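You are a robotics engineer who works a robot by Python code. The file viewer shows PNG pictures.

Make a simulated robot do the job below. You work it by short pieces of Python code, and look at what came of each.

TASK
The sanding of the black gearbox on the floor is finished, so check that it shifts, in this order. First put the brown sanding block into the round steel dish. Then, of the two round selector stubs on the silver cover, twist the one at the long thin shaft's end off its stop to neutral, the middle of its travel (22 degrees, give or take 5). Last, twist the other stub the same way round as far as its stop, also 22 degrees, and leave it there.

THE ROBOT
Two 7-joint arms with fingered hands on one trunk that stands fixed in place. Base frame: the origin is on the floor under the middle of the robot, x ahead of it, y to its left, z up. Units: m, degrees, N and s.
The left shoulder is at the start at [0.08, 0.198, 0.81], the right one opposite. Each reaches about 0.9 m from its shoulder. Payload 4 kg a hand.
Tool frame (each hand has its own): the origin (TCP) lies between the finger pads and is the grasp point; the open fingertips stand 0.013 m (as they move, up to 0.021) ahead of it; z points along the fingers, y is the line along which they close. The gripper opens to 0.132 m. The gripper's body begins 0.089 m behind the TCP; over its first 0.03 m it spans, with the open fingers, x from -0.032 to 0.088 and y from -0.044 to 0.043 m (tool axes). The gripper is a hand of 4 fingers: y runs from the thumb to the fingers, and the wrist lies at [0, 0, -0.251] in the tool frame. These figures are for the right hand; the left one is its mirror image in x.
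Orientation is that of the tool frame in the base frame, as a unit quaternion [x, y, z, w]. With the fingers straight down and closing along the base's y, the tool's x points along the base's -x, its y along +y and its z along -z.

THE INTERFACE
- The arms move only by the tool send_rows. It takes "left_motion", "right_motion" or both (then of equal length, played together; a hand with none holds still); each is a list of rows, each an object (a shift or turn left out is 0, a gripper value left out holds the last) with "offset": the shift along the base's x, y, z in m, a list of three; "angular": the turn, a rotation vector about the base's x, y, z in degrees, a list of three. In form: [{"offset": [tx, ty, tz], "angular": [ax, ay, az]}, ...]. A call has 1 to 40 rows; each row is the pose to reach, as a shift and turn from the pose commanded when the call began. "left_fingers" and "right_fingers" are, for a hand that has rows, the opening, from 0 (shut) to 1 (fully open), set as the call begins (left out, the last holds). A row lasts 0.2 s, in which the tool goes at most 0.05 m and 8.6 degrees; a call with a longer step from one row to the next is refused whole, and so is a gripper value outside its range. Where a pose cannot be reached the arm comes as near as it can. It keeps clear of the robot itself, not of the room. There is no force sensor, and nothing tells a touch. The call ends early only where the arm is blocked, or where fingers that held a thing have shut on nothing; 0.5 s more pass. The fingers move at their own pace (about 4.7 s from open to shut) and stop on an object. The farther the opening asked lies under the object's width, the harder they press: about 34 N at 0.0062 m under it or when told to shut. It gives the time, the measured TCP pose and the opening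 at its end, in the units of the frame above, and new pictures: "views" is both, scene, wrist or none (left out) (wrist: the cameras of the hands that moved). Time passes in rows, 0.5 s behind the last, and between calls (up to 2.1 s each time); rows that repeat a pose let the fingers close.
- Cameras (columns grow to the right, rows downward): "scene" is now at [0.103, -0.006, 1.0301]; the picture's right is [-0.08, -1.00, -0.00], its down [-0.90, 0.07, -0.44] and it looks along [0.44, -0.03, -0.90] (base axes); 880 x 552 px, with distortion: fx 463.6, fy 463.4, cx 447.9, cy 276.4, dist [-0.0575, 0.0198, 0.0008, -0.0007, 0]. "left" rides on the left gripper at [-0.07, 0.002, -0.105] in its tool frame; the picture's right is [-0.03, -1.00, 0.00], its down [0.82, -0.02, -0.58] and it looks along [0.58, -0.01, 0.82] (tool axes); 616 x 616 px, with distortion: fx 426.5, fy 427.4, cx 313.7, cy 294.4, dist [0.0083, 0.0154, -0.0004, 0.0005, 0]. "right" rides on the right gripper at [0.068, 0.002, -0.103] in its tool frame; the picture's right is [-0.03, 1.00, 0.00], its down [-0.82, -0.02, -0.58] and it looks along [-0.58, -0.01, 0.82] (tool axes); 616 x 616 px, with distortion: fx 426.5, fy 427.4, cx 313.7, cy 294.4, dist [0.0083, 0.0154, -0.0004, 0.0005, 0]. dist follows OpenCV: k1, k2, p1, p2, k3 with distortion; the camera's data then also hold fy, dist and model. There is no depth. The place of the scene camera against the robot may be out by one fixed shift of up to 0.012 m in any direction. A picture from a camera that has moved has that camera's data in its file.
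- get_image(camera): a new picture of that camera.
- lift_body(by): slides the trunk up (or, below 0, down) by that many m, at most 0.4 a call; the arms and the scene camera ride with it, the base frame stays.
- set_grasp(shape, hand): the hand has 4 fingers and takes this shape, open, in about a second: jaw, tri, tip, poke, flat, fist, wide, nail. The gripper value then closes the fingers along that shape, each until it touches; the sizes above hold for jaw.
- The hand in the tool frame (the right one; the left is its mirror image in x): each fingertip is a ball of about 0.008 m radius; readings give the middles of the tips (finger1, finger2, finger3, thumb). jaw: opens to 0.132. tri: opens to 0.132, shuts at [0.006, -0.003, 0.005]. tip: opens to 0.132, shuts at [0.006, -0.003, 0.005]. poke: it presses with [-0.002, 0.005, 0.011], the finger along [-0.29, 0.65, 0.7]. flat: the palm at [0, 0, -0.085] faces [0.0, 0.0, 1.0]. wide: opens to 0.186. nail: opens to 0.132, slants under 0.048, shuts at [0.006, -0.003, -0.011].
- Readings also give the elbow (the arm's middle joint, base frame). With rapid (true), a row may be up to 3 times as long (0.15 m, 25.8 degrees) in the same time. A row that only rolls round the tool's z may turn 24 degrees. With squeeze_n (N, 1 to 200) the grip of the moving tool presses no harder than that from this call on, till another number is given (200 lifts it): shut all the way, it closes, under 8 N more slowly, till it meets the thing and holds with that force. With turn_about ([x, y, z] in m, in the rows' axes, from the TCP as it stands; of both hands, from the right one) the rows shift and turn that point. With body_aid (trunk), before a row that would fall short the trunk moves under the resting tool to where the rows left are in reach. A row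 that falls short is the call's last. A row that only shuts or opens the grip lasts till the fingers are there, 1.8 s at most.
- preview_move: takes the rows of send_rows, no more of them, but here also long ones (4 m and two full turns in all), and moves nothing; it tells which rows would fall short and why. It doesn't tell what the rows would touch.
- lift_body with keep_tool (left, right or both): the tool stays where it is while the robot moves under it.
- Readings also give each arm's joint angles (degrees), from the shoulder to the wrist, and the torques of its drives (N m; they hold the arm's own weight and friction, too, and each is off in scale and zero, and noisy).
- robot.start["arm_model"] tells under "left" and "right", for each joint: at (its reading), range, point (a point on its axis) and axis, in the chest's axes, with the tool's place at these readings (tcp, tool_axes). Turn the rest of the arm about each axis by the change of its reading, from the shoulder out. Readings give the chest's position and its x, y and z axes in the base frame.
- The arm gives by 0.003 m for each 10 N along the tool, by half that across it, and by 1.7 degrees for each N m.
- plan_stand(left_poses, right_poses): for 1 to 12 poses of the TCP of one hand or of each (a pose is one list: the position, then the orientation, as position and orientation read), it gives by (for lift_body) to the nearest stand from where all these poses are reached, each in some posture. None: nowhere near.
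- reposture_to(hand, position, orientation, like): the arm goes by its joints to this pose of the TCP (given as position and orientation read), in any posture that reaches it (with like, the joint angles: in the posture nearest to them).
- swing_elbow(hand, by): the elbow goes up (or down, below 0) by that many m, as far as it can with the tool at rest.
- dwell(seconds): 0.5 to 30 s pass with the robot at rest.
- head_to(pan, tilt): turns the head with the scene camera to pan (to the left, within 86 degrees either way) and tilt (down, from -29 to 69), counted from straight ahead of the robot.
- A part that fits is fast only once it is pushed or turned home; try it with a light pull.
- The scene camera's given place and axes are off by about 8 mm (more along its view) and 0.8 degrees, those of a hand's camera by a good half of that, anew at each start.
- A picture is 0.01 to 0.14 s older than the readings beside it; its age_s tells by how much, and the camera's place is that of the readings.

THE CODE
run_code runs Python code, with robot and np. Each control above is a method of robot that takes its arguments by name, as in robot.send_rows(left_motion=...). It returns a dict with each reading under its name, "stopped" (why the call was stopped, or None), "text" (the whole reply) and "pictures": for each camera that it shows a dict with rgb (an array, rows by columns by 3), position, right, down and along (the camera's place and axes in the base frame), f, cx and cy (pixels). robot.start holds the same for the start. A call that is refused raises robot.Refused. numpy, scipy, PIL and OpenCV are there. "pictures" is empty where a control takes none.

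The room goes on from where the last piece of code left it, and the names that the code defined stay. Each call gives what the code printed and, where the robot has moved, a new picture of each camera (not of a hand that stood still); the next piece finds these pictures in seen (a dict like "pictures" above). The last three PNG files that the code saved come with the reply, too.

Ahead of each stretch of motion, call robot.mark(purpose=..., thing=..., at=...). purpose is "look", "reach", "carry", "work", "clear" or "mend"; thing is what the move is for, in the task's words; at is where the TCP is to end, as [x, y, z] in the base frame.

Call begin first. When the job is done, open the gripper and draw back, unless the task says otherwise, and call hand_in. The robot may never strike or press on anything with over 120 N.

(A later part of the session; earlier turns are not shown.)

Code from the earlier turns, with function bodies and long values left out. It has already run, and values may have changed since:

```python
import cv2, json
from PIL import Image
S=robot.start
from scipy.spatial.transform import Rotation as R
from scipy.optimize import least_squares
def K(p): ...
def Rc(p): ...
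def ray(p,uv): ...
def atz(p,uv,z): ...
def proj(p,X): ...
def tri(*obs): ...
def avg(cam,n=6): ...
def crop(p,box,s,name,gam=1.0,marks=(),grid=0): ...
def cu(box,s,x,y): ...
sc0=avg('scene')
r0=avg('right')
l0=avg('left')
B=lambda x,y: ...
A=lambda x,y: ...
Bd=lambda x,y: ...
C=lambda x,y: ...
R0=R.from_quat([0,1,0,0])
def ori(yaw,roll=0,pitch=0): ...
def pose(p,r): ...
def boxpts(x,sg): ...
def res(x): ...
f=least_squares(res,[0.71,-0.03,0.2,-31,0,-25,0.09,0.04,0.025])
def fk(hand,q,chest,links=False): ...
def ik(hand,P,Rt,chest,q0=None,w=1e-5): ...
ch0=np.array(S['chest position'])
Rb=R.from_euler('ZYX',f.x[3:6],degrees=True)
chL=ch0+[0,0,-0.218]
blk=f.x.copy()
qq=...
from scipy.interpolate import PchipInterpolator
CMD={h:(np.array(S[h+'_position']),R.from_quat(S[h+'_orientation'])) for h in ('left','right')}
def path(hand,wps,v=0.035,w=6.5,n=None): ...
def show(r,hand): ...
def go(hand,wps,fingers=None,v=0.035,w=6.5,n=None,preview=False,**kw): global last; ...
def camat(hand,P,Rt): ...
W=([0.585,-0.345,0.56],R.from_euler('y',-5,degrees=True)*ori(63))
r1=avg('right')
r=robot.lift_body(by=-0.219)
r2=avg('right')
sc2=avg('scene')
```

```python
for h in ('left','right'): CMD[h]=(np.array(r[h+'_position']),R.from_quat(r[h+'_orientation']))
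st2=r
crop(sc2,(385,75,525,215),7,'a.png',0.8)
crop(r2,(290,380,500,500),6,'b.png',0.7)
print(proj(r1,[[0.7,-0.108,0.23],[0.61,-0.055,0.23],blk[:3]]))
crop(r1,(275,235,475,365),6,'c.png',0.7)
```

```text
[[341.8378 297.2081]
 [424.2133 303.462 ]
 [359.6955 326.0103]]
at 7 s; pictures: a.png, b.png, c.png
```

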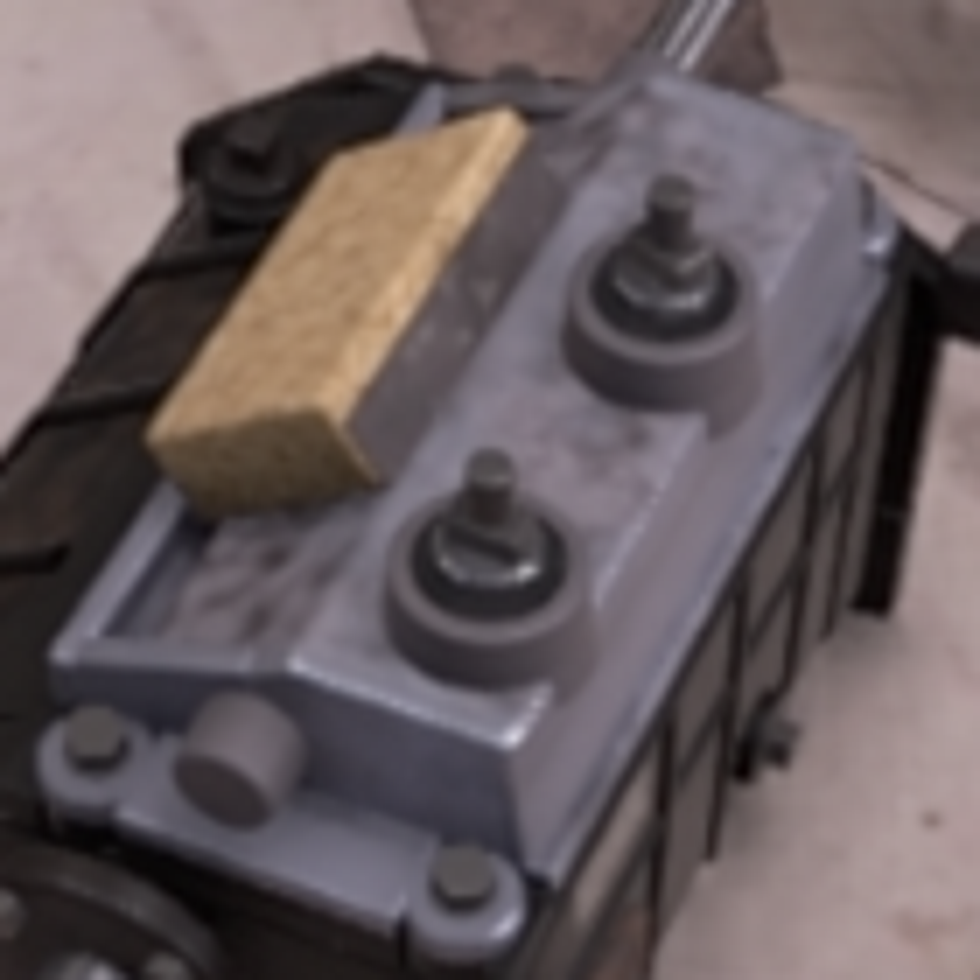

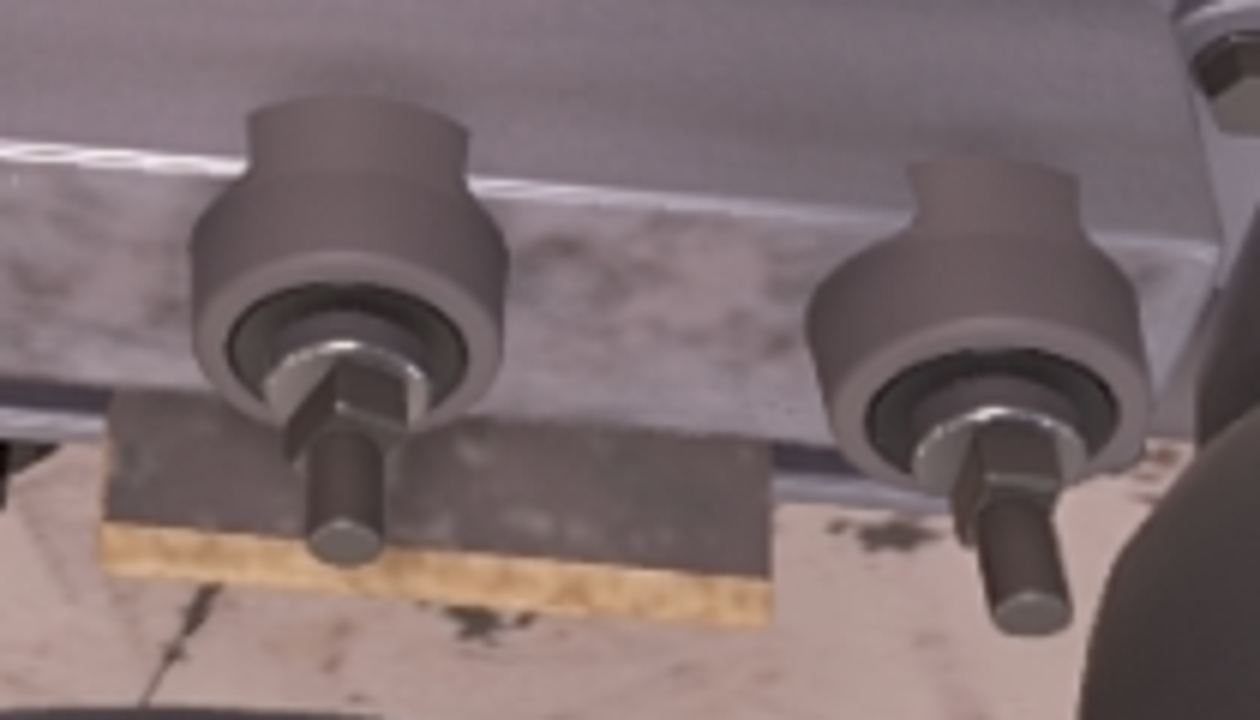

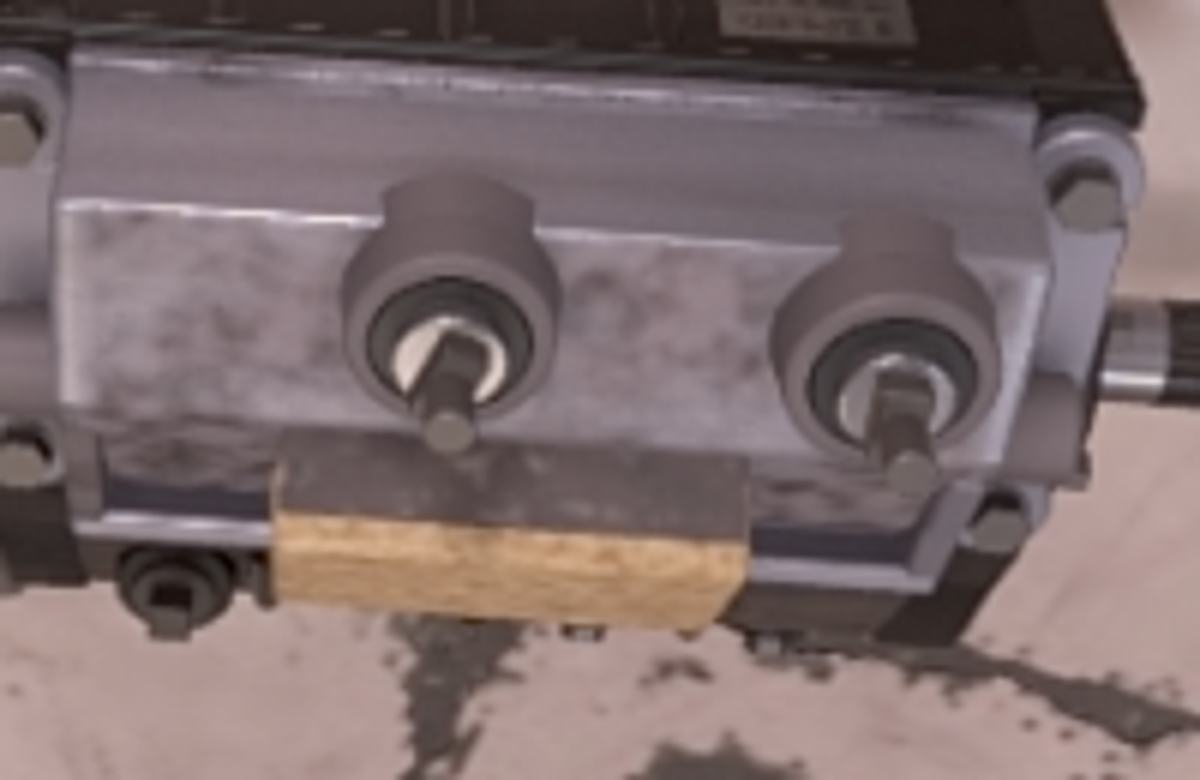

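```python
A0=lambda x,y:cu((405,155),9,x,y); A5=lambda x,y:cu((370,100),5,x,y)
A2=lambda x,y:cu((385,75),7,x,y); B2=lambda x,y:cu((290,380),6,x,y); C1=lambda x,y:cu((275,235),6,x,y); B0=lambda x,y:cu((400,320),7,x,y)
V={'sc0':(sc0,'scene'),'sc2':(sc2,'scene'),'r0':(r0,'right'),'r1':(r1,'right'),'r2':(r2,'right'),'l0':(l0,'left')}
OB={
's1top':{'sc0':A0(622,260),'sc2':A2(672,190),'r2':B2(345,541),'r1':C1(449,430)},
's2top':{'sc0':A0(434,580),'sc2':A2(489,466),'r2':B2(1031,613),'r1':C1(912,472)},
'boltFR':{'r0':B0(178,640),'r1':C1(10,140),'r2':(244.5,378)},
'boltNR':{'sc0':A0(410,962),'sc2':A2(465,872),'r1':C1(1088,205),'r2':(499.5,397.5)},
'boltNL':{'sc0':A0(28,805),'sc2':A2(96,733),'r1':C1(995,533)},
'covNR':{'sc0':A0(460,842),'sc2':A2(513,745),'r1':C1(1045,266),'r2':B2(1216,243)},
'covFR':{'sc0':A0(826,160),'sc2':A2(852,145),'r1':C1(62,203),'r0':B0(258,718)},
'covNL':{'sc0':A0(235,752),'sc2':A2(294,664),'r1':C1(998,465)},
'bNRb':{'sc0':A0(320,552),'sc2':A2(385,483),'r1':C1(748,456),'r2':B2(772,440)},
'bFRb':{'r1':C1(282,428),'r2':B2(110,392)},
'bNRp':{'sc2':A2(343,428),'r1':C1(750,543),'r2':B2(771,580)},
'bFRp':{'sc0':A0(476,160),'sc2':A2(529,128),'r1':C1(274,512),'r2':B2(102,522)},
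'bNRt':{'sc0':A0(268,486),'sc2':A2(320,408),'r2':B2(770,628)},
'bFRt':{'sc0':A0(455,140),'sc2':A2(508,108),'r2':B2(103,572)},
'bNLt':{'sc0':A0(78,492),'sc2':A2(145,440),'r1':C1(714,631)},
'bFLt':{'sc0':A0(270,160),'sc2':A2(335,158),'r1':C1(275,600)},
'bNLb':{'sc0':A0(130,562),'sc2':A2(205,518)},
'dish':{'sc0':Bd(367,560),'r0':C(629,152),'l0':cu((466,0),5,700,365),'sc2':(533,299.5)},
'h1':{'sc0':Bd(163,186),'r0':C(545,643),'sc2':(490,236)},
'h2':{'sc0':Bd(129,254),'r0':C(596,579),'sc2':(483,247.5)},
'shaft':{'sc0':A5(622,92),'r0':B(88,972),'sc2':(502,49)},
}
def fixcam(p,e):
    q=dict(p); M=Rc(p); q['position']=np.array(p['position'])+M@e[:3]; M=M@R.from_rotvec(e[3:]).as_matrix()
    q['right'],q['down'],q['along']=M.T; return q
def ba(verbose=True):
    global E,PT
    names=list(OB); X0=[tri(*[(V[k][0],uv) for k,uv in OB[n].items()])[0] for n in names]
    sig=np.r_[[0.006]*3,[np.radians(0.5)]*3,[0.003]*3,[np.radians(0.3)]*3,[0.003]*3,[np.radians(0.3)]*3]
    def un(x): return {'scene':x[:6],'right':x[6:12],'left':x[12:18]},x[18:].reshape(-1,3)
    def fn(x):
        E,X=un(x); cams={k:fixcam(p,E[c]) for k,(p,c) in V.items()}
        return np.concatenate([x[:18]/sig]+[(proj(cams[k],X[i])[0]-uv)/0.5 for i,n in enumerate(names) for k,uv in OB[n].items()])
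    s=least_squares(fn,np.r_[np.zeros(18),np.ravel(X0)],loss='soft_l1',f_scale=2,x_scale=0.01)
    E,X=un(s.x); PT=dict(zip(names,X)); sd=np.sqrt(np.diag(np.linalg.inv(s.jac.T@s.jac)))[18:].reshape(-1,3)
    print(E,'rms px',0.5*np.sqrt(np.mean(s.fun[18:]**2)))
    if verbose:
        for i,n in enumerate(names): print(n,X[i],sd[i],{k:float(np.linalg.norm(proj(fixcam(V[k][0],E[V[k][1]]),X[i])[0]-uv).round(1)) for k,uv in OB[n].items()})
ba()
```

```text
{'scene': array([-0.0008,  0.007 ,  0.0241,  0.0051,  0.0023, -0.001 ]), 'right': array([ 0.0005,  0.0003, -0.007 ,  0.0081,  0.0032, -0.0009]), 'left': array([-0.0013, -0.0004,  0.0006,  0.0001, -0.0021, -0.0011])} rms px 0.34619509683528965
s1top [ 0.6871 -0.106   0.2469] [0.0008 0.0011 0.0039] {'sc0': 0.3, 'sc2': 0.4, 'r2': 0.2, 'r1': 0.2}
s2top [ 0.605  -0.0563  0.2474] [0.0008 0.001  0.0039] {'sc0': 0.2, 'sc2': 0.6, 'r2': 0.2, 'r1': 0.4}
boltFR [ 0.77   -0.1691  0.1665] [0.0013 0.0013 0.0041] {'r0': 0.2, 'r1': 0.3, 'r2': 0.2}
boltNR [ 0.555  -0.0474  0.1679] [0.0008 0.001  0.0038] {'sc0': 0.4, 'sc2': 0.0, 'r1': 0.3, 'r2': 0.2}
boltNL [0.6043 0.0381 0.1663] [0.0012 0.0012 0.0041] {'sc0': 0.5, 'sc2': 0.3, 'r1': 0.6}
covNR [ 0.5668 -0.0591  0.1989] [0.0008 0.001  0.0038] {'sc0': 0.1, 'sc2': 0.2, 'r1': 0.3, 'r2': 0.3}
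covFR [ 0.7548 -0.1642  0.1957] [0.0012 0.0011 0.0041] {'sc0': 0.7, 'sc2': 0.5, 'r1': 0.3, 'r0': 0.2}
covNL [ 0.5934 -0.0107  0.2001] [0.001  0.0011 0.0039] {'sc0': 0.0, 'sc2': 0.1, 'r1': 0.1}
bNRb [ 0.6445 -0.0353  0.1991] [0.0009 0.0011 0.0039] {'sc0': 1.1, 'sc2': 1.2, 'r1': 0.4, 'r2': 0.6}
bFRb [ 0.7384 -0.0895  0.2   ] [0.0015 0.0021 0.0042] {'r1': 0.1, 'r2': 0.1}
bNRp [ 0.6496 -0.026   0.2166] [0.001  0.0012 0.0039] {'sc2': 0.4, 'r1': 0.3, 'r2': 0.4}
bFRp [ 0.7447 -0.0786  0.2156] [0.001  0.0013 0.004 ] {'sc0': 0.3, 'sc2': 0.3, 'r1': 0.2, 'r2': 0.1}
bNRt [ 0.652  -0.0214  0.2215] [0.001  0.0012 0.0039] {'sc0': 1.0, 'sc2': 0.6, 'r2': 0.6}
bFRt [ 0.7466 -0.0734  0.2211] [0.0011 0.0013 0.004 ] {'sc0': 0.3, 'sc2': 0.1, 'r2': 0.1}
bNLt [0.6747 0.0215 0.1887] [0.0013 0.0012 0.0041] {'sc0': 0.1, 'sc2': 0.1, 'r1': 0.1}
bFLt [ 0.772  -0.0307  0.1853] [0.0014 0.0014 0.0043] {'sc0': 0.3, 'sc2': 0.3, 'r1': 0.0}
bNLb [0.668  0.0093 0.1675] [0.0063 0.0013 0.0086] {'sc0': 0.7, 'sc2': 0.5}
dish [ 0.3862 -0.1645  0.121 ] [0.0008 0.001  0.004 ] {'sc0': 0.4, 'r0': 0.1, 'l0': 0.0, 'sc2': 0.6}
h1 [ 0.578  -0.1265  0.0108] [0.0017 0.0009 0.0045] {'sc0': 1.0, 'r0': 0.2, 'sc2': 1.8}
h2 [ 0.5503 -0.1099  0.0108] [0.0016 0.001  0.0044] {'sc0': 0.7, 'r0': 0.1, 'sc2': 0.6}
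shaft [ 1.0146 -0.2016  0.0945] [0.0051 0.0021 0.0058] {'sc0': 0.7, 'r0': 0.2, 'sc2': 0.5}
at 7 s; pictures: none, as the robot has not moved
```

```python
def tipsW(st,h): return np.array(st[h+'_position'])+R.from_quat(st[h+'_orientation']).apply(np.array(st[h+'_fingertips']))
def F(k): return fixcam(V[k][0],E[V[k][1]])
def tile(items,name,cols=3,half=25,s=8,gam=0.8):
    ims=[]
    for p,c,marks in items:
        box=(int(c[0])-half,int(c[1])-half,int(c[0])+half,int(c[1])+half); crop(p,box,s,'/tmp/t.png',gam,marks); ims.append(np.array(Image.open('/tmp/t.png'))); print(box)
    while len(ims)%cols: ims.append(ims[0]*0)
    Image.fromarray(np.vstack([np.hstack(ims[i:i+cols]) for i in range(0,len(ims),cols)])).save(name)
Xf=atz(F('r2'),(134,79),0); print(Xf)
tile([(F(k),proj(F(k),Xf)[0],proj(F(k),Xf)) for k in ('sc0','sc2','r0','r1','r2')],'a.png')
it=[]
for k,st,h in (('sc0',S,'left'),('sc0',S,'right'),('sc2',st2,'right')):
    m=proj(F(k),tipsW(st,h)); it.append((F(k),m[2:].mean(0) if h=='left' else m[:2].mean(0),m))
it.append((F('sc2'),m[2:].mean(0),m))
tile(it,'b.png',2,30)
m=proj(F('r0'),tipsW(S,'right')); m2=proj(r0,tipsW(S,'right'))
tile([(r0,c,np.r_[m]) for c in m],'c.png',2,50,5,0.6); print(m,m2)
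```

```text
[ 0.7642 -0.4325  0.    ]
(564, 186, 614, 236)
(590, 131, 640, 181)
(208, 301, 258, 351)
(173, 19, 223, 69)
(109, 53, 159, 103)
(376, 252, 436, 312)
(548, 227, 608, 287)
(622, 107, 682, 167)
(644, 31, 704, 91)
(518, 166, 618, 266)
(483, 269, 583, 369)
(49, 276, 149, 376)
(12, 180, 112, 280)
[[568.6883 216.4819]
 [533.7853 319.5653]
 [ 99.7399 326.1084]
 [ 62.0074 230.2517]] [[588.5385 208.4125]
 [548.5236 317.8359]
 [ 92.4802 325.0041]
 [ 50.3751 223.9742]]
at 7 s; pictures: b.png, t.png, c.png
```

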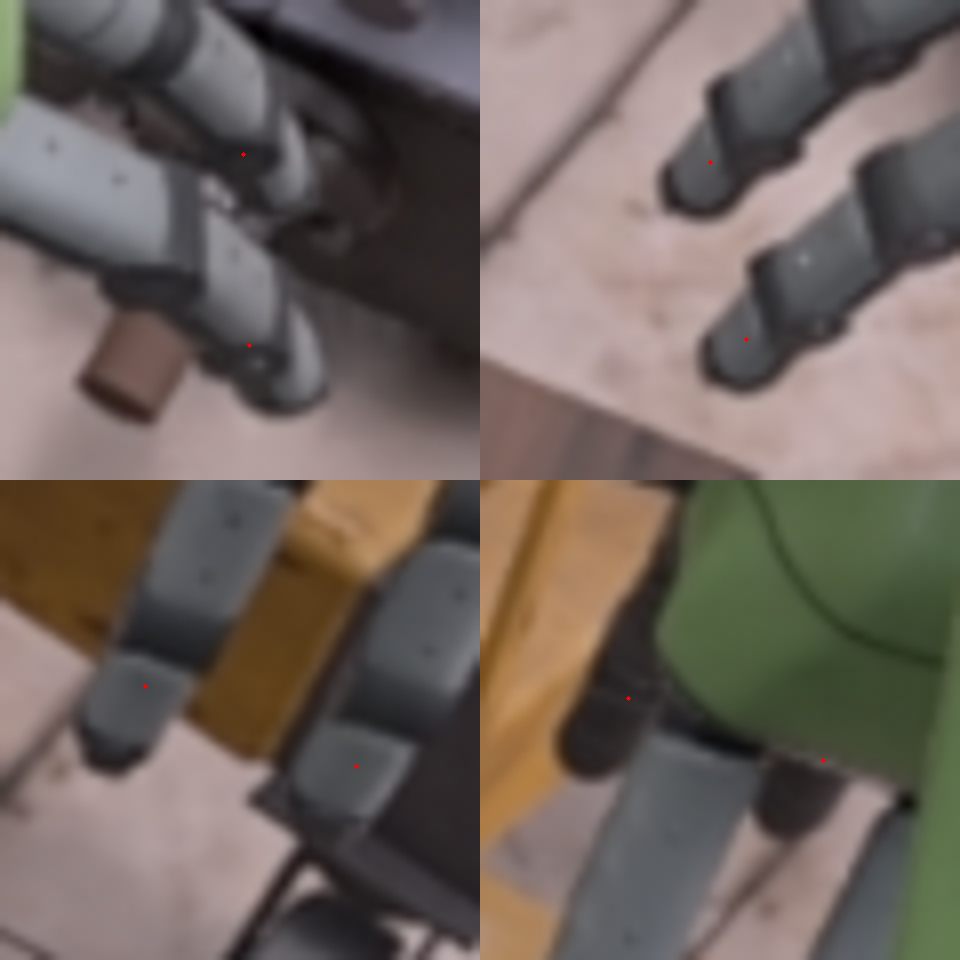

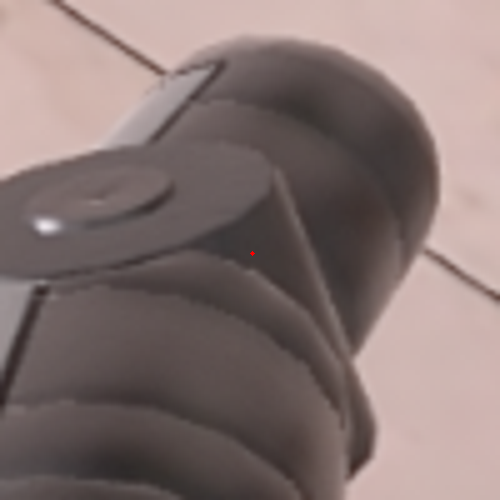

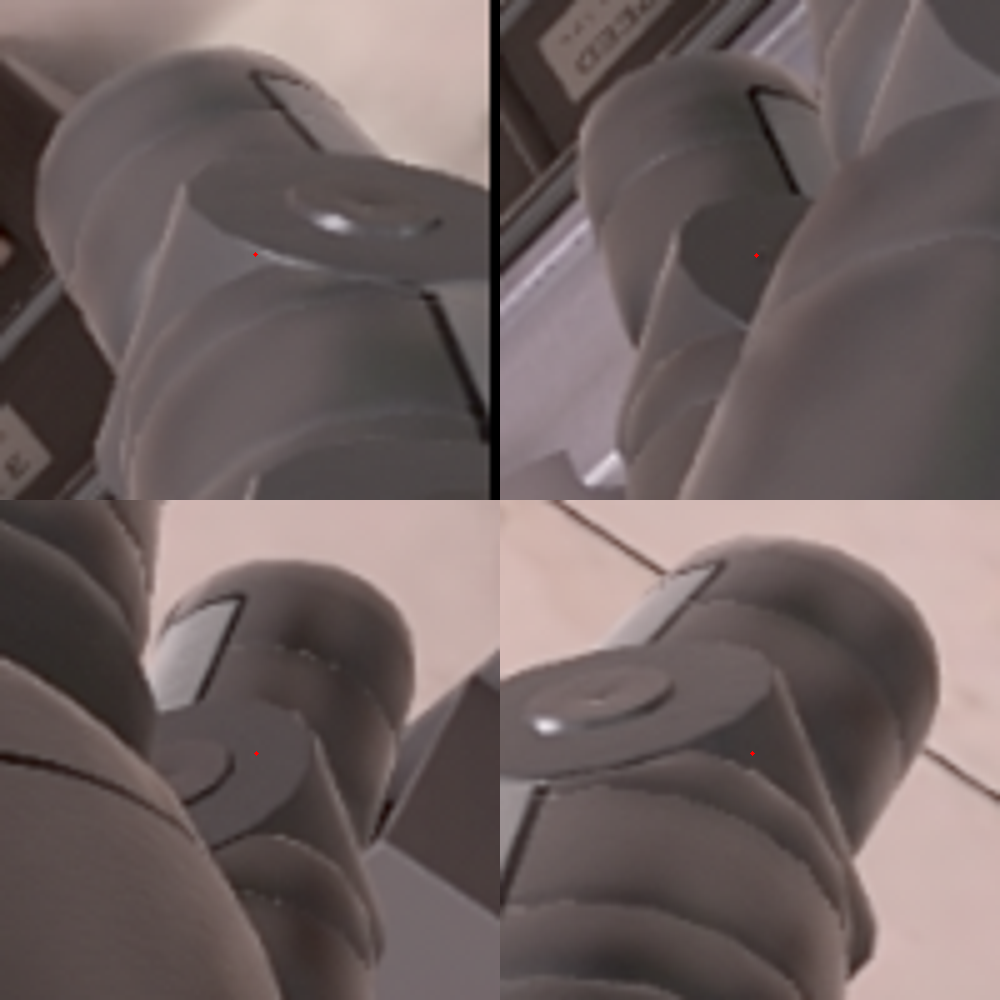

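View /workdir/runs/start0/a.png

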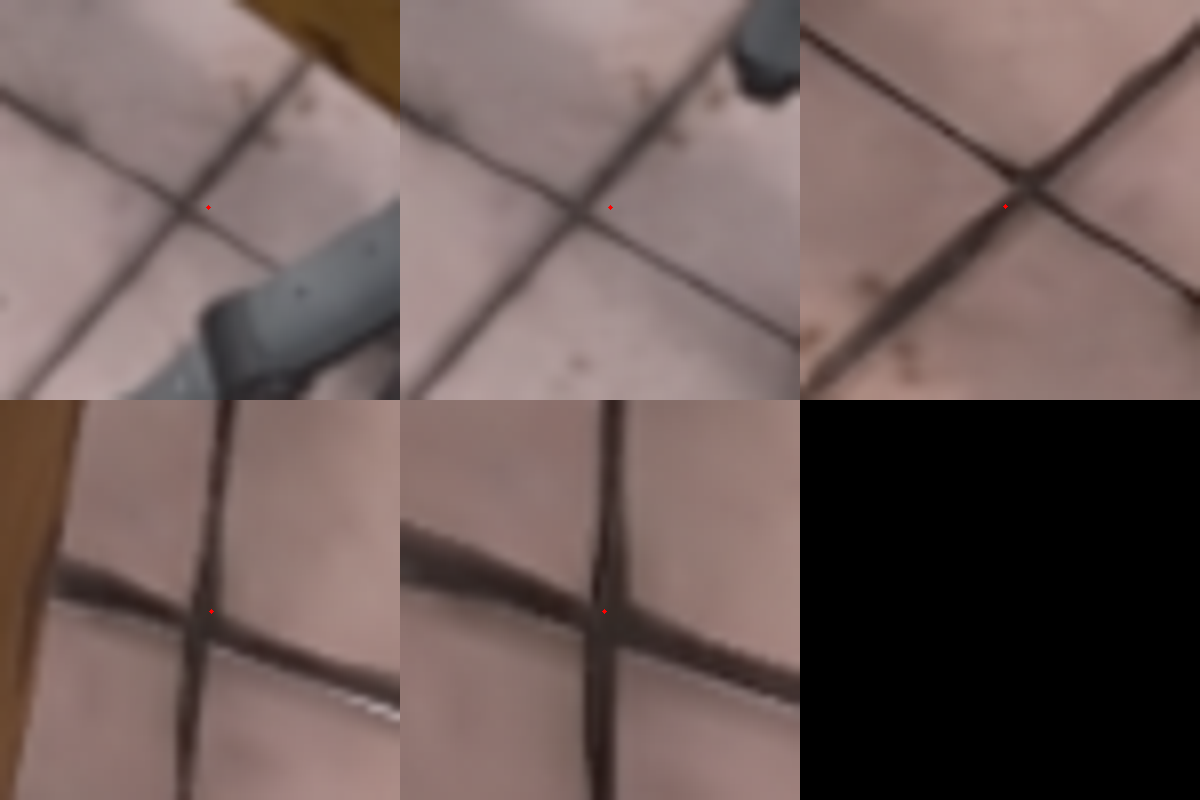

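```python
def cropa(p,box,s,gam=1.0,marks=()):
    a=np.clip(np.asarray(p['rgb'],float),0,255); a=(255*(a/255)**gam).astype(np.uint8)
    im=Image.fromarray(a).crop(box); im=np.array(im.resize((im.width*s,im.height*s),Image.BICUBIC))
    for u,v in marks: cv2.circle(im,(int(round((u-box[0]+.5)*s-.5)),int(round((v-box[1]+.5)*s-.5))),2,(255,0,0),-1)
    return im
def tile(items,name,cols=3,half=25,s=8,gam=0.8):
    ims=[]
    for p,c,marks in items:
        box=(int(c[0])-half,int(c[1])-half,int(c[0])+half,int(c[1])+half); ims.append(cropa(p,box,s,gam,marks)); print(box)
    while len(ims)%cols: ims.append(ims[0]*0)
    Image.fromarray(np.vstack([np.hstack(ims[i:i+cols]) for i in range(0,len(ims),cols)])).save(name)
m=proj(l0,tipsW(S,'left')); print(m)
l2=avg('left')
tile([(l2,c,m) for c in m],'c.png',2,50,5,0.5)
crop(r1,(0,0,616,616),2,'b.png')
```

```text
[[ 42.1292 204.609 ]
 [ 83.0419 309.6214]
 [534.24   319.2884]
 [575.7219 219.0542]]
(-8, 154, 92, 254)
(33, 259, 133, 359)
(484, 269, 584, 369)
(525, 169, 625, 269)
at 7 s; pictures: c.png, b.png
```

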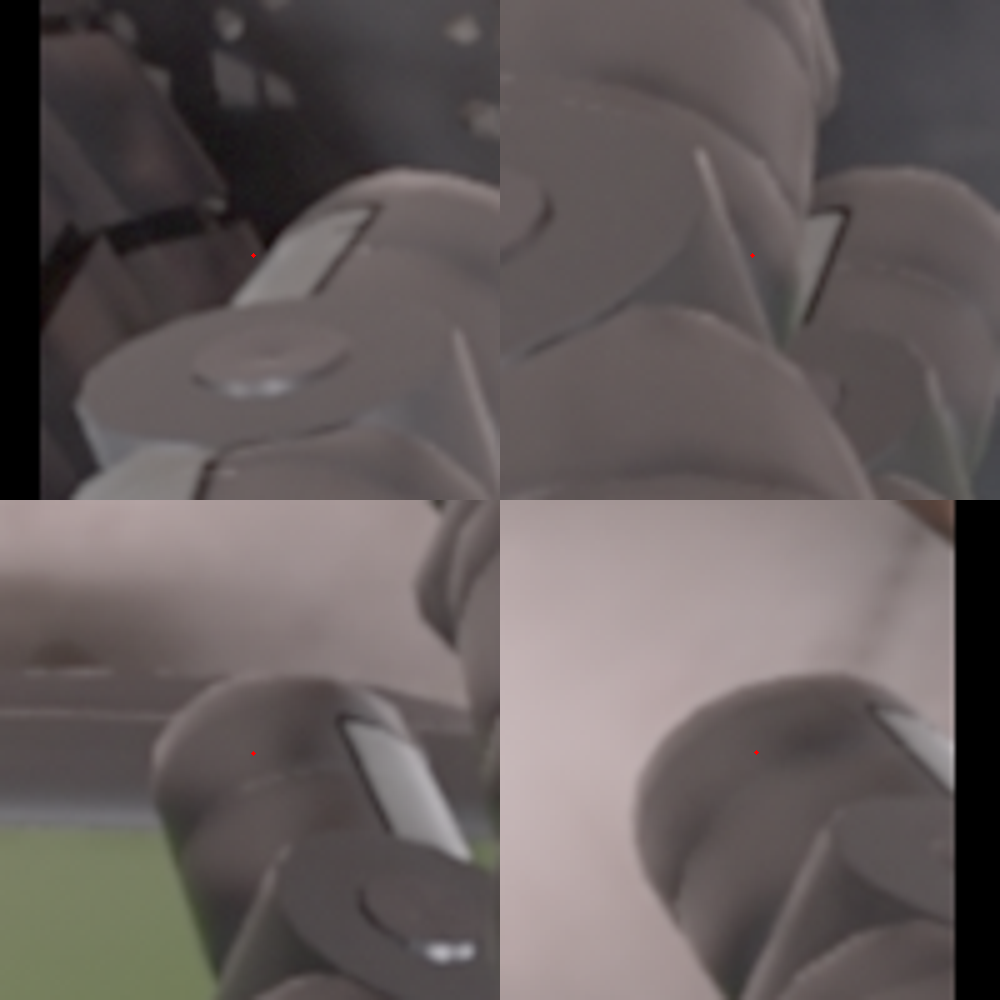

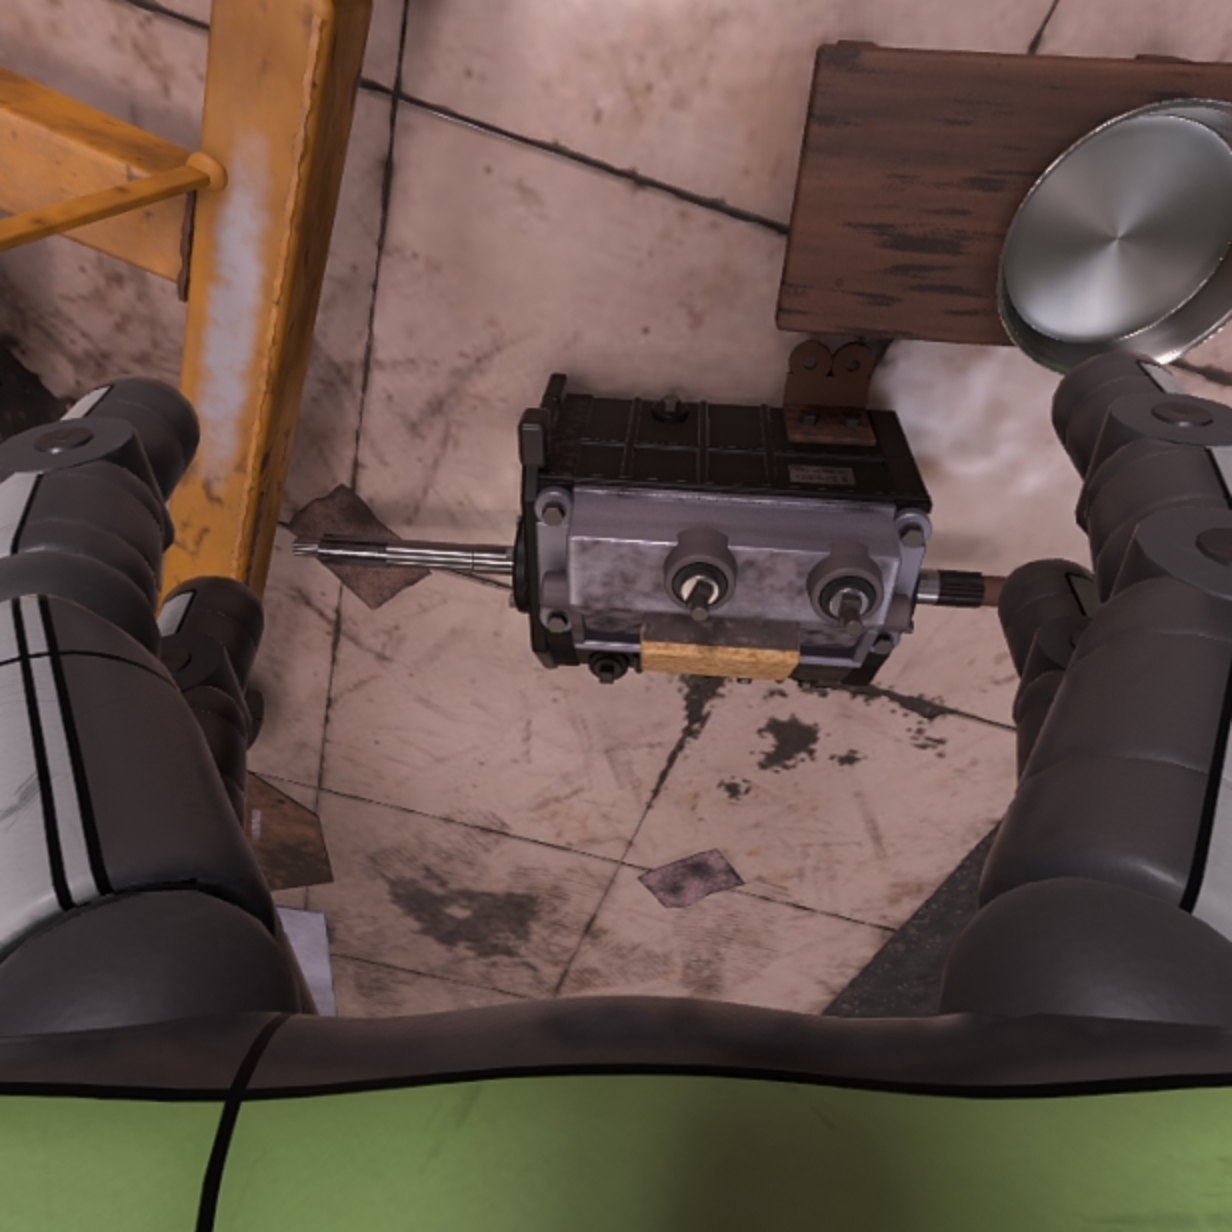

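```python
V['l2']=(l2,'left')
OB['floorA']={'sc0':cu((564,186),8,185,207),'sc2':cu((590,131),8,178,211),'r0':cu((208,301),8,226,184),'r1':cu((173,19),8,199,228),'r2':cu((109,53),8,205,222)}
OB['floorB']={'sc0':(193,91.5),'sc2':(246,91),'r1':(311,430.5)}
OB['dish']['r1']=(558,119.5); OB['shaft']['r1']=(147,275)
# known tips: (view,state,hand,index,uv,sigma)
TP=[('r0',S,'right',0,(555,203),3),('r0',S,'right',1,(523,303),3),('r0',S,'right',2,(108,311),3),('r0',S,'right',3,(72,215),3),
('l0',S,'left',0,(83,215),3),('l0',S,'left',1,(112,316),3),('l0',S,'left',2,(539,328),3),('l0',S,'left',3,(581,232),3),
('sc0',S,'left',None,cu((376,252),8,280,190),0.8),('sc0',S,'left',None,cu((376,252),8,286,374),0.8),
('sc0',S,'right',None,cu((548,227),8,220,179),0.7),('sc0',S,'right',None,cu((548,227),8,261,351),0.7),
('sc2',st2,'right',None,cu((622,107),8,116,250),0.7),('sc2',st2,'right',None,cu((644,31),8,113,262),0.7),('sc2',st2,'right',None,cu((644,31),8,312,324),0.7)]
for i,t in enumerate(TP):
    if t[3] is None:
        j=int(np.argmin(np.linalg.norm(proj(F(t[0]),tipsW(t[1],t[2]))-t[4],axis=1))); TP[i]=t[:3]+(j,)+t[4:]
def ba(verbose=True,stip=0.005):
    global E,PT
    names=list(OB); X0=[tri(*[(V[k][0],uv) for k,uv in OB[n].items()])[0] for n in names]
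    sig=np.r_[0.008,0.008,0.014,[np.radians(0.6)]*3,0.004,0.004,0.008,[np.radians(0.4)]*3,0.004,0.004,0.008,[np.radians(0.4)]*3,stip,stip]
    def un(x): return {'scene':x[:6],'right':x[6:12],'left':x[12:18]},x[20:].reshape(-1,3)
    def fn(x):
        E,X=un(x); cams={k:fixcam(p,E[c]) for k,(p,c) in V.items()}
        o=[x[:20]/sig]+[(proj(cams[k],X[i])[0]-uv)/(0.6 if k[0]=='s' or k in('r0','r1','r2','l0') else 1.2) for i,n in enumerate(names) for k,uv in OB[n].items()]
        o+=[[X[i][2]/0.001] for i,n in enumerate(names) if n.startswith('floor')]
        for k,st,h,j,uv,sg in TP:
            t=np.array(st[h+'_fingertips'][j]); t=t+[0,np.sign(t[1])*x[18],x[19]]
            o.append((proj(cams[k],np.array(st[h+'_position'])+R.from_quat(st[h+'_orientation']).apply(t))[0]-uv)/sg)
        return np.concatenate(o)
    s=least_squares(fn,np.r_[np.zeros(20),np.ravel(X0)],loss='soft_l1',f_scale=2,x_scale=0.01)
    E,X=un(s.x); PT=dict(zip(names,X)); sd=np.sqrt(np.diag(np.linalg.inv(s.jac.T@s.jac)))[20:].reshape(-1,3)
    print(E,'tip off',s.x[18:20],'rms',np.sqrt(np.mean(s.fun[20:]**2)),s.fun[-2*len(TP):].round(1))
    if verbose:
        for i,n in enumerate(names): print(n,X[i],sd[i],{k:float(np.linalg.norm(proj(F(k),X[i])[0]-uv).round(1)) for k,uv in OB[n].items()})
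ba(False,0.0003); print(PT['s1top'],PT['bNRb']); ba()
```

```text
{'scene': array([-0.0086,  0.0036,  0.0121,  0.0066,  0.0087,  0.0077]), 'right': array([ 0.0012,  0.0056, -0.0158,  0.006 , -0.    ,  0.0043]), 'left': array([-0.0056, -0.0036, -0.0086, -0.0109, -0.0031,  0.0005])} tip off [ 0.0005 -0.    ] rms 12.00403464577272 [-0.9 -0.2 -0.3 -0.5  0.8 -0.3  1.4  1.1 -1.2  1.1  0.4 -0.5  0.5 -1.5
 -0.1 -0.4 -1.  -1.1 -0.6 -0.4  0.7  0.5  0.   0.8  1.3 -0.7  0.8 -0.
 -0.6 -0.4]
[ 0.6876 -0.1059  0.2575] [ 0.6454 -0.0345  0.2096]
{'scene': array([-0.0085,  0.0035,  0.0116,  0.007 ,  0.0086,  0.0077]), 'right': array([ 0.0013,  0.006 , -0.0168,  0.0059, -0.0003,  0.0044]), 'left': array([-0.0055, -0.0034, -0.0101, -0.0123, -0.004 ,  0.0007])} tip off [ 0.0011 -0.0006] rms 11.989118112849628 [-0.6 -0.2  0.  -0.6  0.5 -0.4  1.   1.1 -1.2  1.3  0.3 -0.6  0.6 -1.7
 -0.1 -0.3 -0.4 -1.1 -0.  -0.4  0.1  0.6 -0.6  0.9  1.1 -0.2  0.9 -0.4
 -0.6 -0.7]
s1top [ 0.6875 -0.1059  0.2584] [0.0007 0.0008 0.002 ] {'sc0': 0.3, 'sc2': 0.6, 'r2': 0.2, 'r1': 0.3}
s2top [ 0.6056 -0.0552  0.2587] [0.0007 0.0008 0.002 ] {'sc0': 0.1, 'sc2': 0.8, 'r2': 0.1, 'r1': 0.4}
boltFR [ 0.7688 -0.1712  0.18  ] [0.0013 0.0012 0.0025] {'r0': 0.4, 'r1': 0.6, 'r2': 0.4}
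boltNR [ 0.5555 -0.0458  0.1789] [0.0007 0.0008 0.0021] {'sc0': 0.3, 'sc2': 0.2, 'r1': 0.3, 'r2': 0.2}
boltNL [0.6056 0.0393 0.1779] [0.0011 0.001  0.0023] {'sc0': 0.5, 'sc2': 0.2, 'r1': 0.5}
covNR [ 0.5673 -0.0577  0.21  ] [0.0006 0.0008 0.0021] {'sc0': 0.2, 'sc2': 0.3, 'r1': 0.3, 'r2': 0.4}
covFR [ 0.7544 -0.1655  0.2084] [0.0012 0.0009 0.0022] {'sc0': 0.7, 'sc2': 0.8, 'r1': 0.5, 'r0': 0.7}
covNL [ 0.5944 -0.0094  0.2114] [0.0009 0.0009 0.0022] {'sc0': 0.1, 'sc2': 0.1, 'r1': 0.0}
bNRb [ 0.6453 -0.0346  0.2105] [0.0008 0.0009 0.0021] {'sc0': 1.0, 'sc2': 1.3, 'r1': 0.4, 'r2': 0.6}
bFRb [ 0.7391 -0.0895  0.2113] [0.0015 0.0023 0.0029] {'r1': 0.2, 'r2': 0.1}
bNRp [ 0.6505 -0.0252  0.2281] [0.0008 0.001  0.0021] {'sc2': 0.2, 'r1': 0.3, 'r2': 0.3}
bFRp [ 0.7453 -0.079   0.2274] [0.0009 0.0009 0.0021] {'sc0': 0.3, 'sc2': 0.4, 'r1': 0.1, 'r2': 0.1}
bNRt [ 0.6529 -0.0206  0.233 ] [0.0009 0.001  0.0021] {'sc0': 1.0, 'sc2': 0.5, 'r2': 0.6}
bFRt [ 0.7473 -0.0738  0.2328] [0.001  0.001  0.0021] {'sc0': 0.3, 'sc2': 0.2, 'r2': 0.0}
bNLt [0.6759 0.022  0.2006] [0.0011 0.001  0.0023] {'sc0': 0.1, 'sc2': 0.2, 'r1': 0.1}
bFLt [ 0.7727 -0.0313  0.1977] [0.0014 0.0011 0.0023] {'sc0': 0.2, 'sc2': 0.2, 'r1': 0.0}
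bNLb [0.6689 0.0099 0.1796] [0.0075 0.0011 0.0094] {'sc0': 0.6, 'sc2': 0.4}
dish [ 0.3879 -0.1618  0.1258] [0.0005 0.0006 0.0024] {'sc0': 1.1, 'r0': 0.4, 'l0': 0.2, 'sc2': 0.3, 'r1': 0.6}
h1 [ 0.5804 -0.1262  0.0194] [0.0016 0.0009 0.0035] {'sc0': 0.5, 'r0': 0.5, 'sc2': 2.2}
h2 [ 0.5528 -0.1092  0.0188] [0.0014 0.0009 0.0032] {'sc0': 0.3, 'r0': 0.3, 'sc2': 0.9}
shaft [ 1.0173 -0.2049  0.1066] [0.0026 0.0013 0.0027] {'sc0': 0.7, 'r0': 0.4, 'sc2': 1.1, 'r1': 1.6}
floorA [ 0.7693 -0.4326 -0.0003] [0.0012 0.0009 0.001 ] {'sc0': 0.3, 'sc2': 0.8, 'r0': 0.6, 'r1': 0.6, 'r2': 0.6}
floorB [1.0569 0.4177 0.    ] [0.0031 0.0032 0.001 ] {'sc0': 99.0, 'sc2': 1.6, 'r1': 1.2}
at 7 s; pictures: none, as the robot has not moved
```

```python
del OB['floorB']['sc0']
ba(False,0.0005)
for k,v in PT.items(): print(k,v)
bo=[('bNRb',(-1,-1,-1)),('bFRb',(1,-1,-1)),('bNRt',(-1,-1,1)),('bFRt',(1,-1,1)),('bNLt',(-1,1,1)),('bFLt',(1,1,1)),('bNLb',(-1,1,-1))]
def fitblk():
    fb=least_squares(lambda x:np.concatenate([proj(F(k),boxpts(x,s))[0]-uv for n,s in bo for k,uv in OB[n].items()]),blk,x_scale=[.01]*3+[5]*3+[.01]*3)
    print(fb.x,np.abs(fb.fun).max()); return fb.x
blk=fitblk()
rim=[('r0',C(*a)) for a in [(370,200),(385,90),(400,340),(480,430),(610,463),(760,415),(900,285),(965,165),(990,50)]]+[('sc0',Bd(*a)) for a in [(143,520),(200,380),(350,312),(500,355),(608,560),(560,685),(400,757),(220,685)]]
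bot=[('r0',C(*a)) for a in [(396,200),(410,80),(440,335),(580,396),(740,338),(850,190),(879,50)]]+[('sc0',Bd(*a)) for a in [(176,550),(230,425),(360,380),(500,440),(550,560)]]
for nm,oo in (('rim',rim),('bot',bot)):
    s=least_squares(lambda x:[np.linalg.norm(atz(F(k),uv,x[2])[:2]-x[:2])-x[3] for k,uv in oo],[0.39,-0.16,0.14,0.07]); print(nm,s.x,np.abs(s.fun).max())
d=PT['s1top']-PT['s2top']; print('gearbox yaw',np.degrees(np.arctan2(*(PT['boltFR']-PT['boltNR'])[1::-1])),np.degrees(np.arctan2(d[1],d[0])))
```

```text
{'scene': array([-0.0082,  0.0038,  0.0122,  0.007 ,  0.0082,  0.008 ]), 'right': array([ 0.0012,  0.0058, -0.0158,  0.0065, -0.    ,  0.0044]), 'left': array([-0.0055, -0.0036, -0.009 , -0.0114, -0.0035,  0.0006])} tip off [0.0007 0.    ] rms 0.7012251573795729 [-0.6 -0.4 -0.1 -0.7  0.6 -0.5  1.2  0.9 -1.2  1.2  0.4 -0.6  0.6 -1.6
 -0.1 -0.3 -0.8 -1.1 -0.4 -0.4  0.4  0.4 -0.2  0.8  1.2 -0.7  0.7 -0.3
 -0.7 -0.7]
s1top [ 0.6876 -0.106   0.2575]
s2top [ 0.6057 -0.0553  0.2578]
boltFR [ 0.7688 -0.1712  0.1791]
boltNR [ 0.5557 -0.0458  0.1781]
boltNL [0.6057 0.0393 0.177 ]
covNR [ 0.5674 -0.0577  0.2091]
covFR [ 0.7544 -0.1656  0.2075]
covNL [ 0.5945 -0.0094  0.2106]
bNRb [ 0.6454 -0.0346  0.2096]
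bFRb [ 0.7392 -0.0895  0.2104]
bNRp [ 0.6506 -0.0252  0.2272]
bFRp [ 0.7453 -0.079   0.2265]
bNRt [ 0.6531 -0.0207  0.2321]
bFRt [ 0.7474 -0.0739  0.2319]
bNLt [0.676  0.022  0.1997]
bFLt [ 0.7727 -0.0314  0.1969]
bNLb [0.669  0.0099 0.1789]
dish [ 0.388  -0.1618  0.1249]
h1 [ 0.5805 -0.1261  0.0184]
h2 [ 0.5529 -0.1091  0.0178]
shaft [ 1.0172 -0.2048  0.1056]
floorA [ 0.769  -0.4323 -0.0005]
floorB [1.0531 0.4135 0.0003]
[  0.7087  -0.0327   0.2039 -29.4722   0.278  -33.9929   0.1087   0.0599
   0.0272] 1.3999686953765718
rim [ 0.3872 -0.1625  0.1565  0.0753] 0.0011088242535326753
bot [ 0.3879 -0.1624  0.1269  0.0634] 0.0009654462846085746
gearbox yaw -30.466330789676334 -31.788703160607827
at 7 s; pictures: none, as the robot has not moved
```

```python
Rb=R.from_euler('ZYX',blk[3:6],degrees=True)
inb=lambda X:Rb.inv().apply(np.array(X)-blk[:3])
for nm,oo in {'railN_out':[('sc2',A2(56,658)),('r1',C1(932,590))],'railN_in':[('sc2',A2(100,635)),('r1',C1(908,563))],'railF_out':[('sc2',A2(428,86)),('sc0',A0(372,62)),('r1',C1(76,532))]}.items():
    X,e=tri(*[(F(k),uv) for k,uv in oo]); print(nm,X,np.round(e,4),inb(X))
for n in ('covNL','covNR','s1top','s2top','boltNL'): print(n,inb(PT[n]))
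chL=np.array(st2['chest position'])
for h in ('left','right'): print(fk(h,st2[h+'_joint angles'],chL)[0]-st2[h+'_position'])
for off in (-0.012,-0.018):
  P=blk[:3]+Rb.apply([off,0,0.008])
  for roll in (0,4,8):
        out=[]
        for lean in (10,12,14,16,18,20):
            Rt=Rb*R.from_euler('XY',[roll,-lean],degrees=True)*R0
            Pt=blk[:3]+Rb.apply([off,0,0.002])-Rt.apply([0,0,0.005])
            q,e=ik('left',Pt,Rt,chL,[-19,60,0,30,55,-90,90]); out.append((lean,float(round(e,4))))
        print(off,'mis',roll,out,q.round())
crop(sc2,(385,110,445,180),14,'a.png',0.7)
```

```text
railN_out [0.6259 0.0477 0.1812] [0.0001 0.0001] [-0.1115  0.0372 -0.0029]
railN_in [0.6288 0.0359 0.1834] [0.0012 0.0012] [-0.1032  0.0287 -0.006 ]
railF_out [ 0.8173 -0.0601  0.1791] [0.0004 0.0002 0.0002] [ 0.1082  0.0381 -0.0036]
covNL [-0.1109 -0.0332 -0.015 ]
covNR [-0.1107 -0.0783 -0.0472]
s1top [ 0.0174 -0.0916  0.003 ]
s2top [-0.0788 -0.0882  0.0051]
boltNL [-0.125   0.0253 -0.0161]
[-0.0016  0.0001  0.001 ]
[-0.0005 -0.0006  0.002 ]
-0.012 mis 0 [(10, 0.0213), (12, 0.0164), (14, 0.0116), (16, 0.0068), (18, 0.002), (20, 0.0)] [ -6.  62.  -1.  24.  68. -96.  97.]
-0.012 mis 4 [(10, 0.0164), (12, 0.0115), (14, 0.0066), (16, 0.0018), (18, 0.0), (20, 0.0)] [ -7.  56.   4.  29.  65. -99. 101.]
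-0.012 mis 8 [(10, 0.0118), (12, 0.0068), (14, 0.0019), (16, 0.0), (18, 0.0), (20, 0.0)] [  -8.   52.    7.   34.   62. -100.  104.]
-0.018 mis 0 [(10, 0.0179), (12, 0.013), (14, 0.0082), (16, 0.0034), (18, 0.0), (20, 0.0)] [ -6.  57.   3.  27.  69. -99. 100.]
-0.018 mis 4 [(10, 0.013), (12, 0.0081), (14, 0.0032), (16, 0.0), (18, 0.0), (20, 0.0)] [  -7.   53.    7.   32.   66. -101.  103.]
-0.018 mis 8 [(10, 0.0083), (12, 0.0033), (14, 0.0), (16, 0.0), (18, 0.0), (20, 0.0)] [  -8.   49.   10.   36.   62. -102.  105.]
at 7 s; pictures: a.png
```

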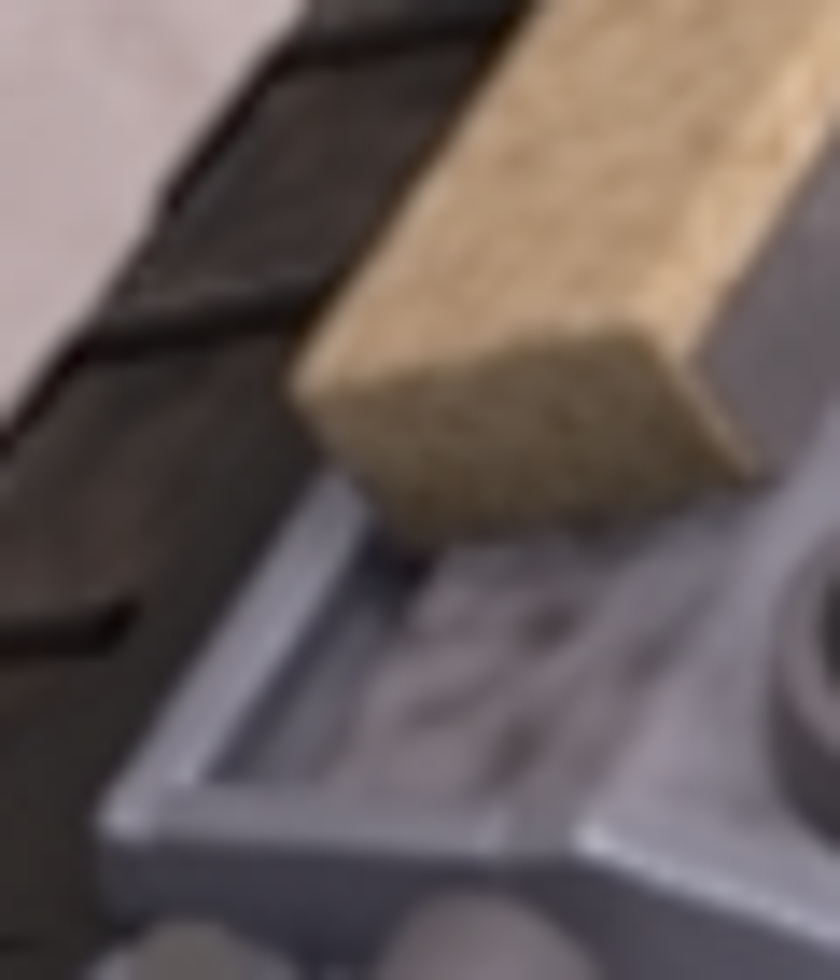

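```python
FL=R.from_euler('z',180,degrees=True)
def bgrasp(off,mis,lean,zl=0.0058):
    Rl=R.from_euler('XY',[mis,-lean],degrees=True)*R0*FL
    tips=Rl.apply([[sx*0.018,sy*0.038,0.005] for sx in(1,-1) for sy in (1,-1)])
    c=np.array([off,0,0])-tips.mean(0); left=tips[tips[:,1]>tips[:,1].mean()]
    c[2]=zl-left[:,2].min()
    return blk[:3]+Rb.apply(c),Rb*Rl,tips+c
for off in (-0.018,-0.024):
  for lean in (11,13,15,17,20):
    P,Rt,tp=bgrasp(off,8,lean); q,e=ik('left',P,Rt,chL,[-19,60,0,30,55,-90,-80])
    print(off,lean,P,round(e,4),q.round(),robot.plan_stand(left_poses=[pose(P,Rt)])['text'])
P,Rt,tp=bgrasp(-0.018,8,14); print(tp)
H=P-Rt.apply([0,0,0.07]); qh,e=ik('left',H,Rt,chL,[-5,40,20,45,65,-115,-70]); print(H,qh.round(),e)
qs=np.array(st2['left_joint angles'])
for t in np.linspace(0,1,11):
    p,rr,pts=fk('left',qs+(qh-qs)*t,chL,True); print(round(t,1),p,rr.apply([0,0,1]).round(2),pts[5],pts[3])
print('base front',tri((F('sc0'),(359.5,485.5)),(F('sc2'),(328,477))), atz(F('sc2'),(450,388),0.27))
for z in (0.24,0.25):
  for y in (-50,-30,40,60): print(z,y,robot.plan_stand(right_poses=[pose([0.6876,-0.106,z],ori(y))])['text'])
```

```text
-0.018 11 [ 0.6943 -0.0196  0.2117] 0.0058 [ -9.  75. -12.  19.  57. -96. -83.] by: None
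-0.018 13 [ 0.6944 -0.0192  0.2121] 0.0008 [ -9.  75. -12.  19.  58. -95. -83.] by: None
-0.018 15 [ 0.6944 -0.0189  0.2126] 0.0 [  -9.   62.    1.   26.   61. -101.  -78.] by: None
-0.018 17 [ 0.6944 -0.0185  0.213 ] 0.0 [  -8.   56.    5.   31.   62. -103.  -76.] by: None
-0.018 20 [ 0.6944 -0.018   0.2137] 0.0 [  -8.   50.    8.   37.   63. -103.  -74.] by: None
-0.024 11 [ 0.6891 -0.0166  0.2117] 0.0023 [ -9.  75. -12.  19.  58. -98. -82.] by: None
-0.024 13 [ 0.6891 -0.0163  0.2122] 0.0 [  -9.   65.   -1.   23.   60. -102.  -78.] by: None
-0.024 15 [ 0.6891 -0.0159  0.2126] 0.0 [  -8.   58.    5.   29.   62. -104.  -76.] by: None
-0.024 17 [ 0.6892 -0.0155  0.2131] 0.0 [  -8.   53.    8.   33.   63. -105.  -74.] by: None
-0.024 20 [ 0.6892 -0.015   0.2137] 0.0 [  -8.   48.   10.   40.   64. -105.  -73.] by: None
[[-0.0005 -0.0382  0.0038]
 [-0.0005  0.037   0.0144]
 [-0.0355 -0.037  -0.0048]
 [-0.0355  0.0382  0.0058]]
[0.6945 0.0151 0.2735] [  -6.   58.   11.   30.   68. -117.  -68.] 3.074931406554295e-06
0.0 [0.3737 0.1006 0.2415] [ 0.  0. -1.] [0.373  0.1005 0.4929] [0.0998 0.1903 0.3846]
0.1 [0.4687 0.1913 0.2456] [ 0.26  0.37 -0.89] [0.4041 0.0982 0.47  ] [0.1258 0.1829 0.371 ]
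0.2 [0.5662 0.2487 0.2981] [ 0.51  0.61 -0.61] [0.438  0.0965 0.4517] [0.1549 0.1759 0.362 ]
0.3 [0.6567 0.2566 0.376 ] [ 0.73  0.64 -0.25] [0.4738 0.0959 0.4384] [0.1864 0.1696 0.3582]
0.4 [0.7324 0.213  0.4509] [0.88 0.46 0.08] [0.5105 0.0965 0.4305] [0.2193 0.1644 0.3599]
0.5 [0.7869 0.1312 0.4969] [0.95 0.13 0.27] [0.5473 0.0988 0.4282] [0.2525 0.1607 0.3672]
0.6 [0.8157 0.0364 0.4992] [ 0.93 -0.26  0.27] [0.583  0.1029 0.4314] [0.2851 0.1586 0.3801]
0.7 [ 0.8168 -0.042   0.458 ] [ 0.8  -0.6   0.07] [0.6165 0.1089 0.4399] [0.3161 0.1582 0.3983]
0.8 [ 0.7919 -0.0784  0.3891] [ 0.58 -0.78 -0.26] [0.647  0.1167 0.4534] [0.3444 0.1596 0.4216]
0.9 [ 0.7474 -0.0589  0.3183] [ 0.29 -0.74 -0.61] [0.6734 0.1264 0.4713] [0.3691 0.1626 0.4494]
1.0 [0.6945 0.0151 0.2735] [-0.   -0.49 -0.87] [0.695  0.1376 0.493 ] [0.3894 0.1671 0.4809]
base front (array([0.1441, 0.1328, 0.2382]), [0.0007373152426653257, 0.0007373152426653506]) [ 0.2265 -0.0132  0.27  ]
0.24 -50 by: None
0.24 -30 by: None
0.24 40 by: None
0.24 60 by: None
0.25 -50 by: None
0.25 -30 by: None
0.25 40 by: None
0.25 60 by: None
at 7 s; pictures: scene
```

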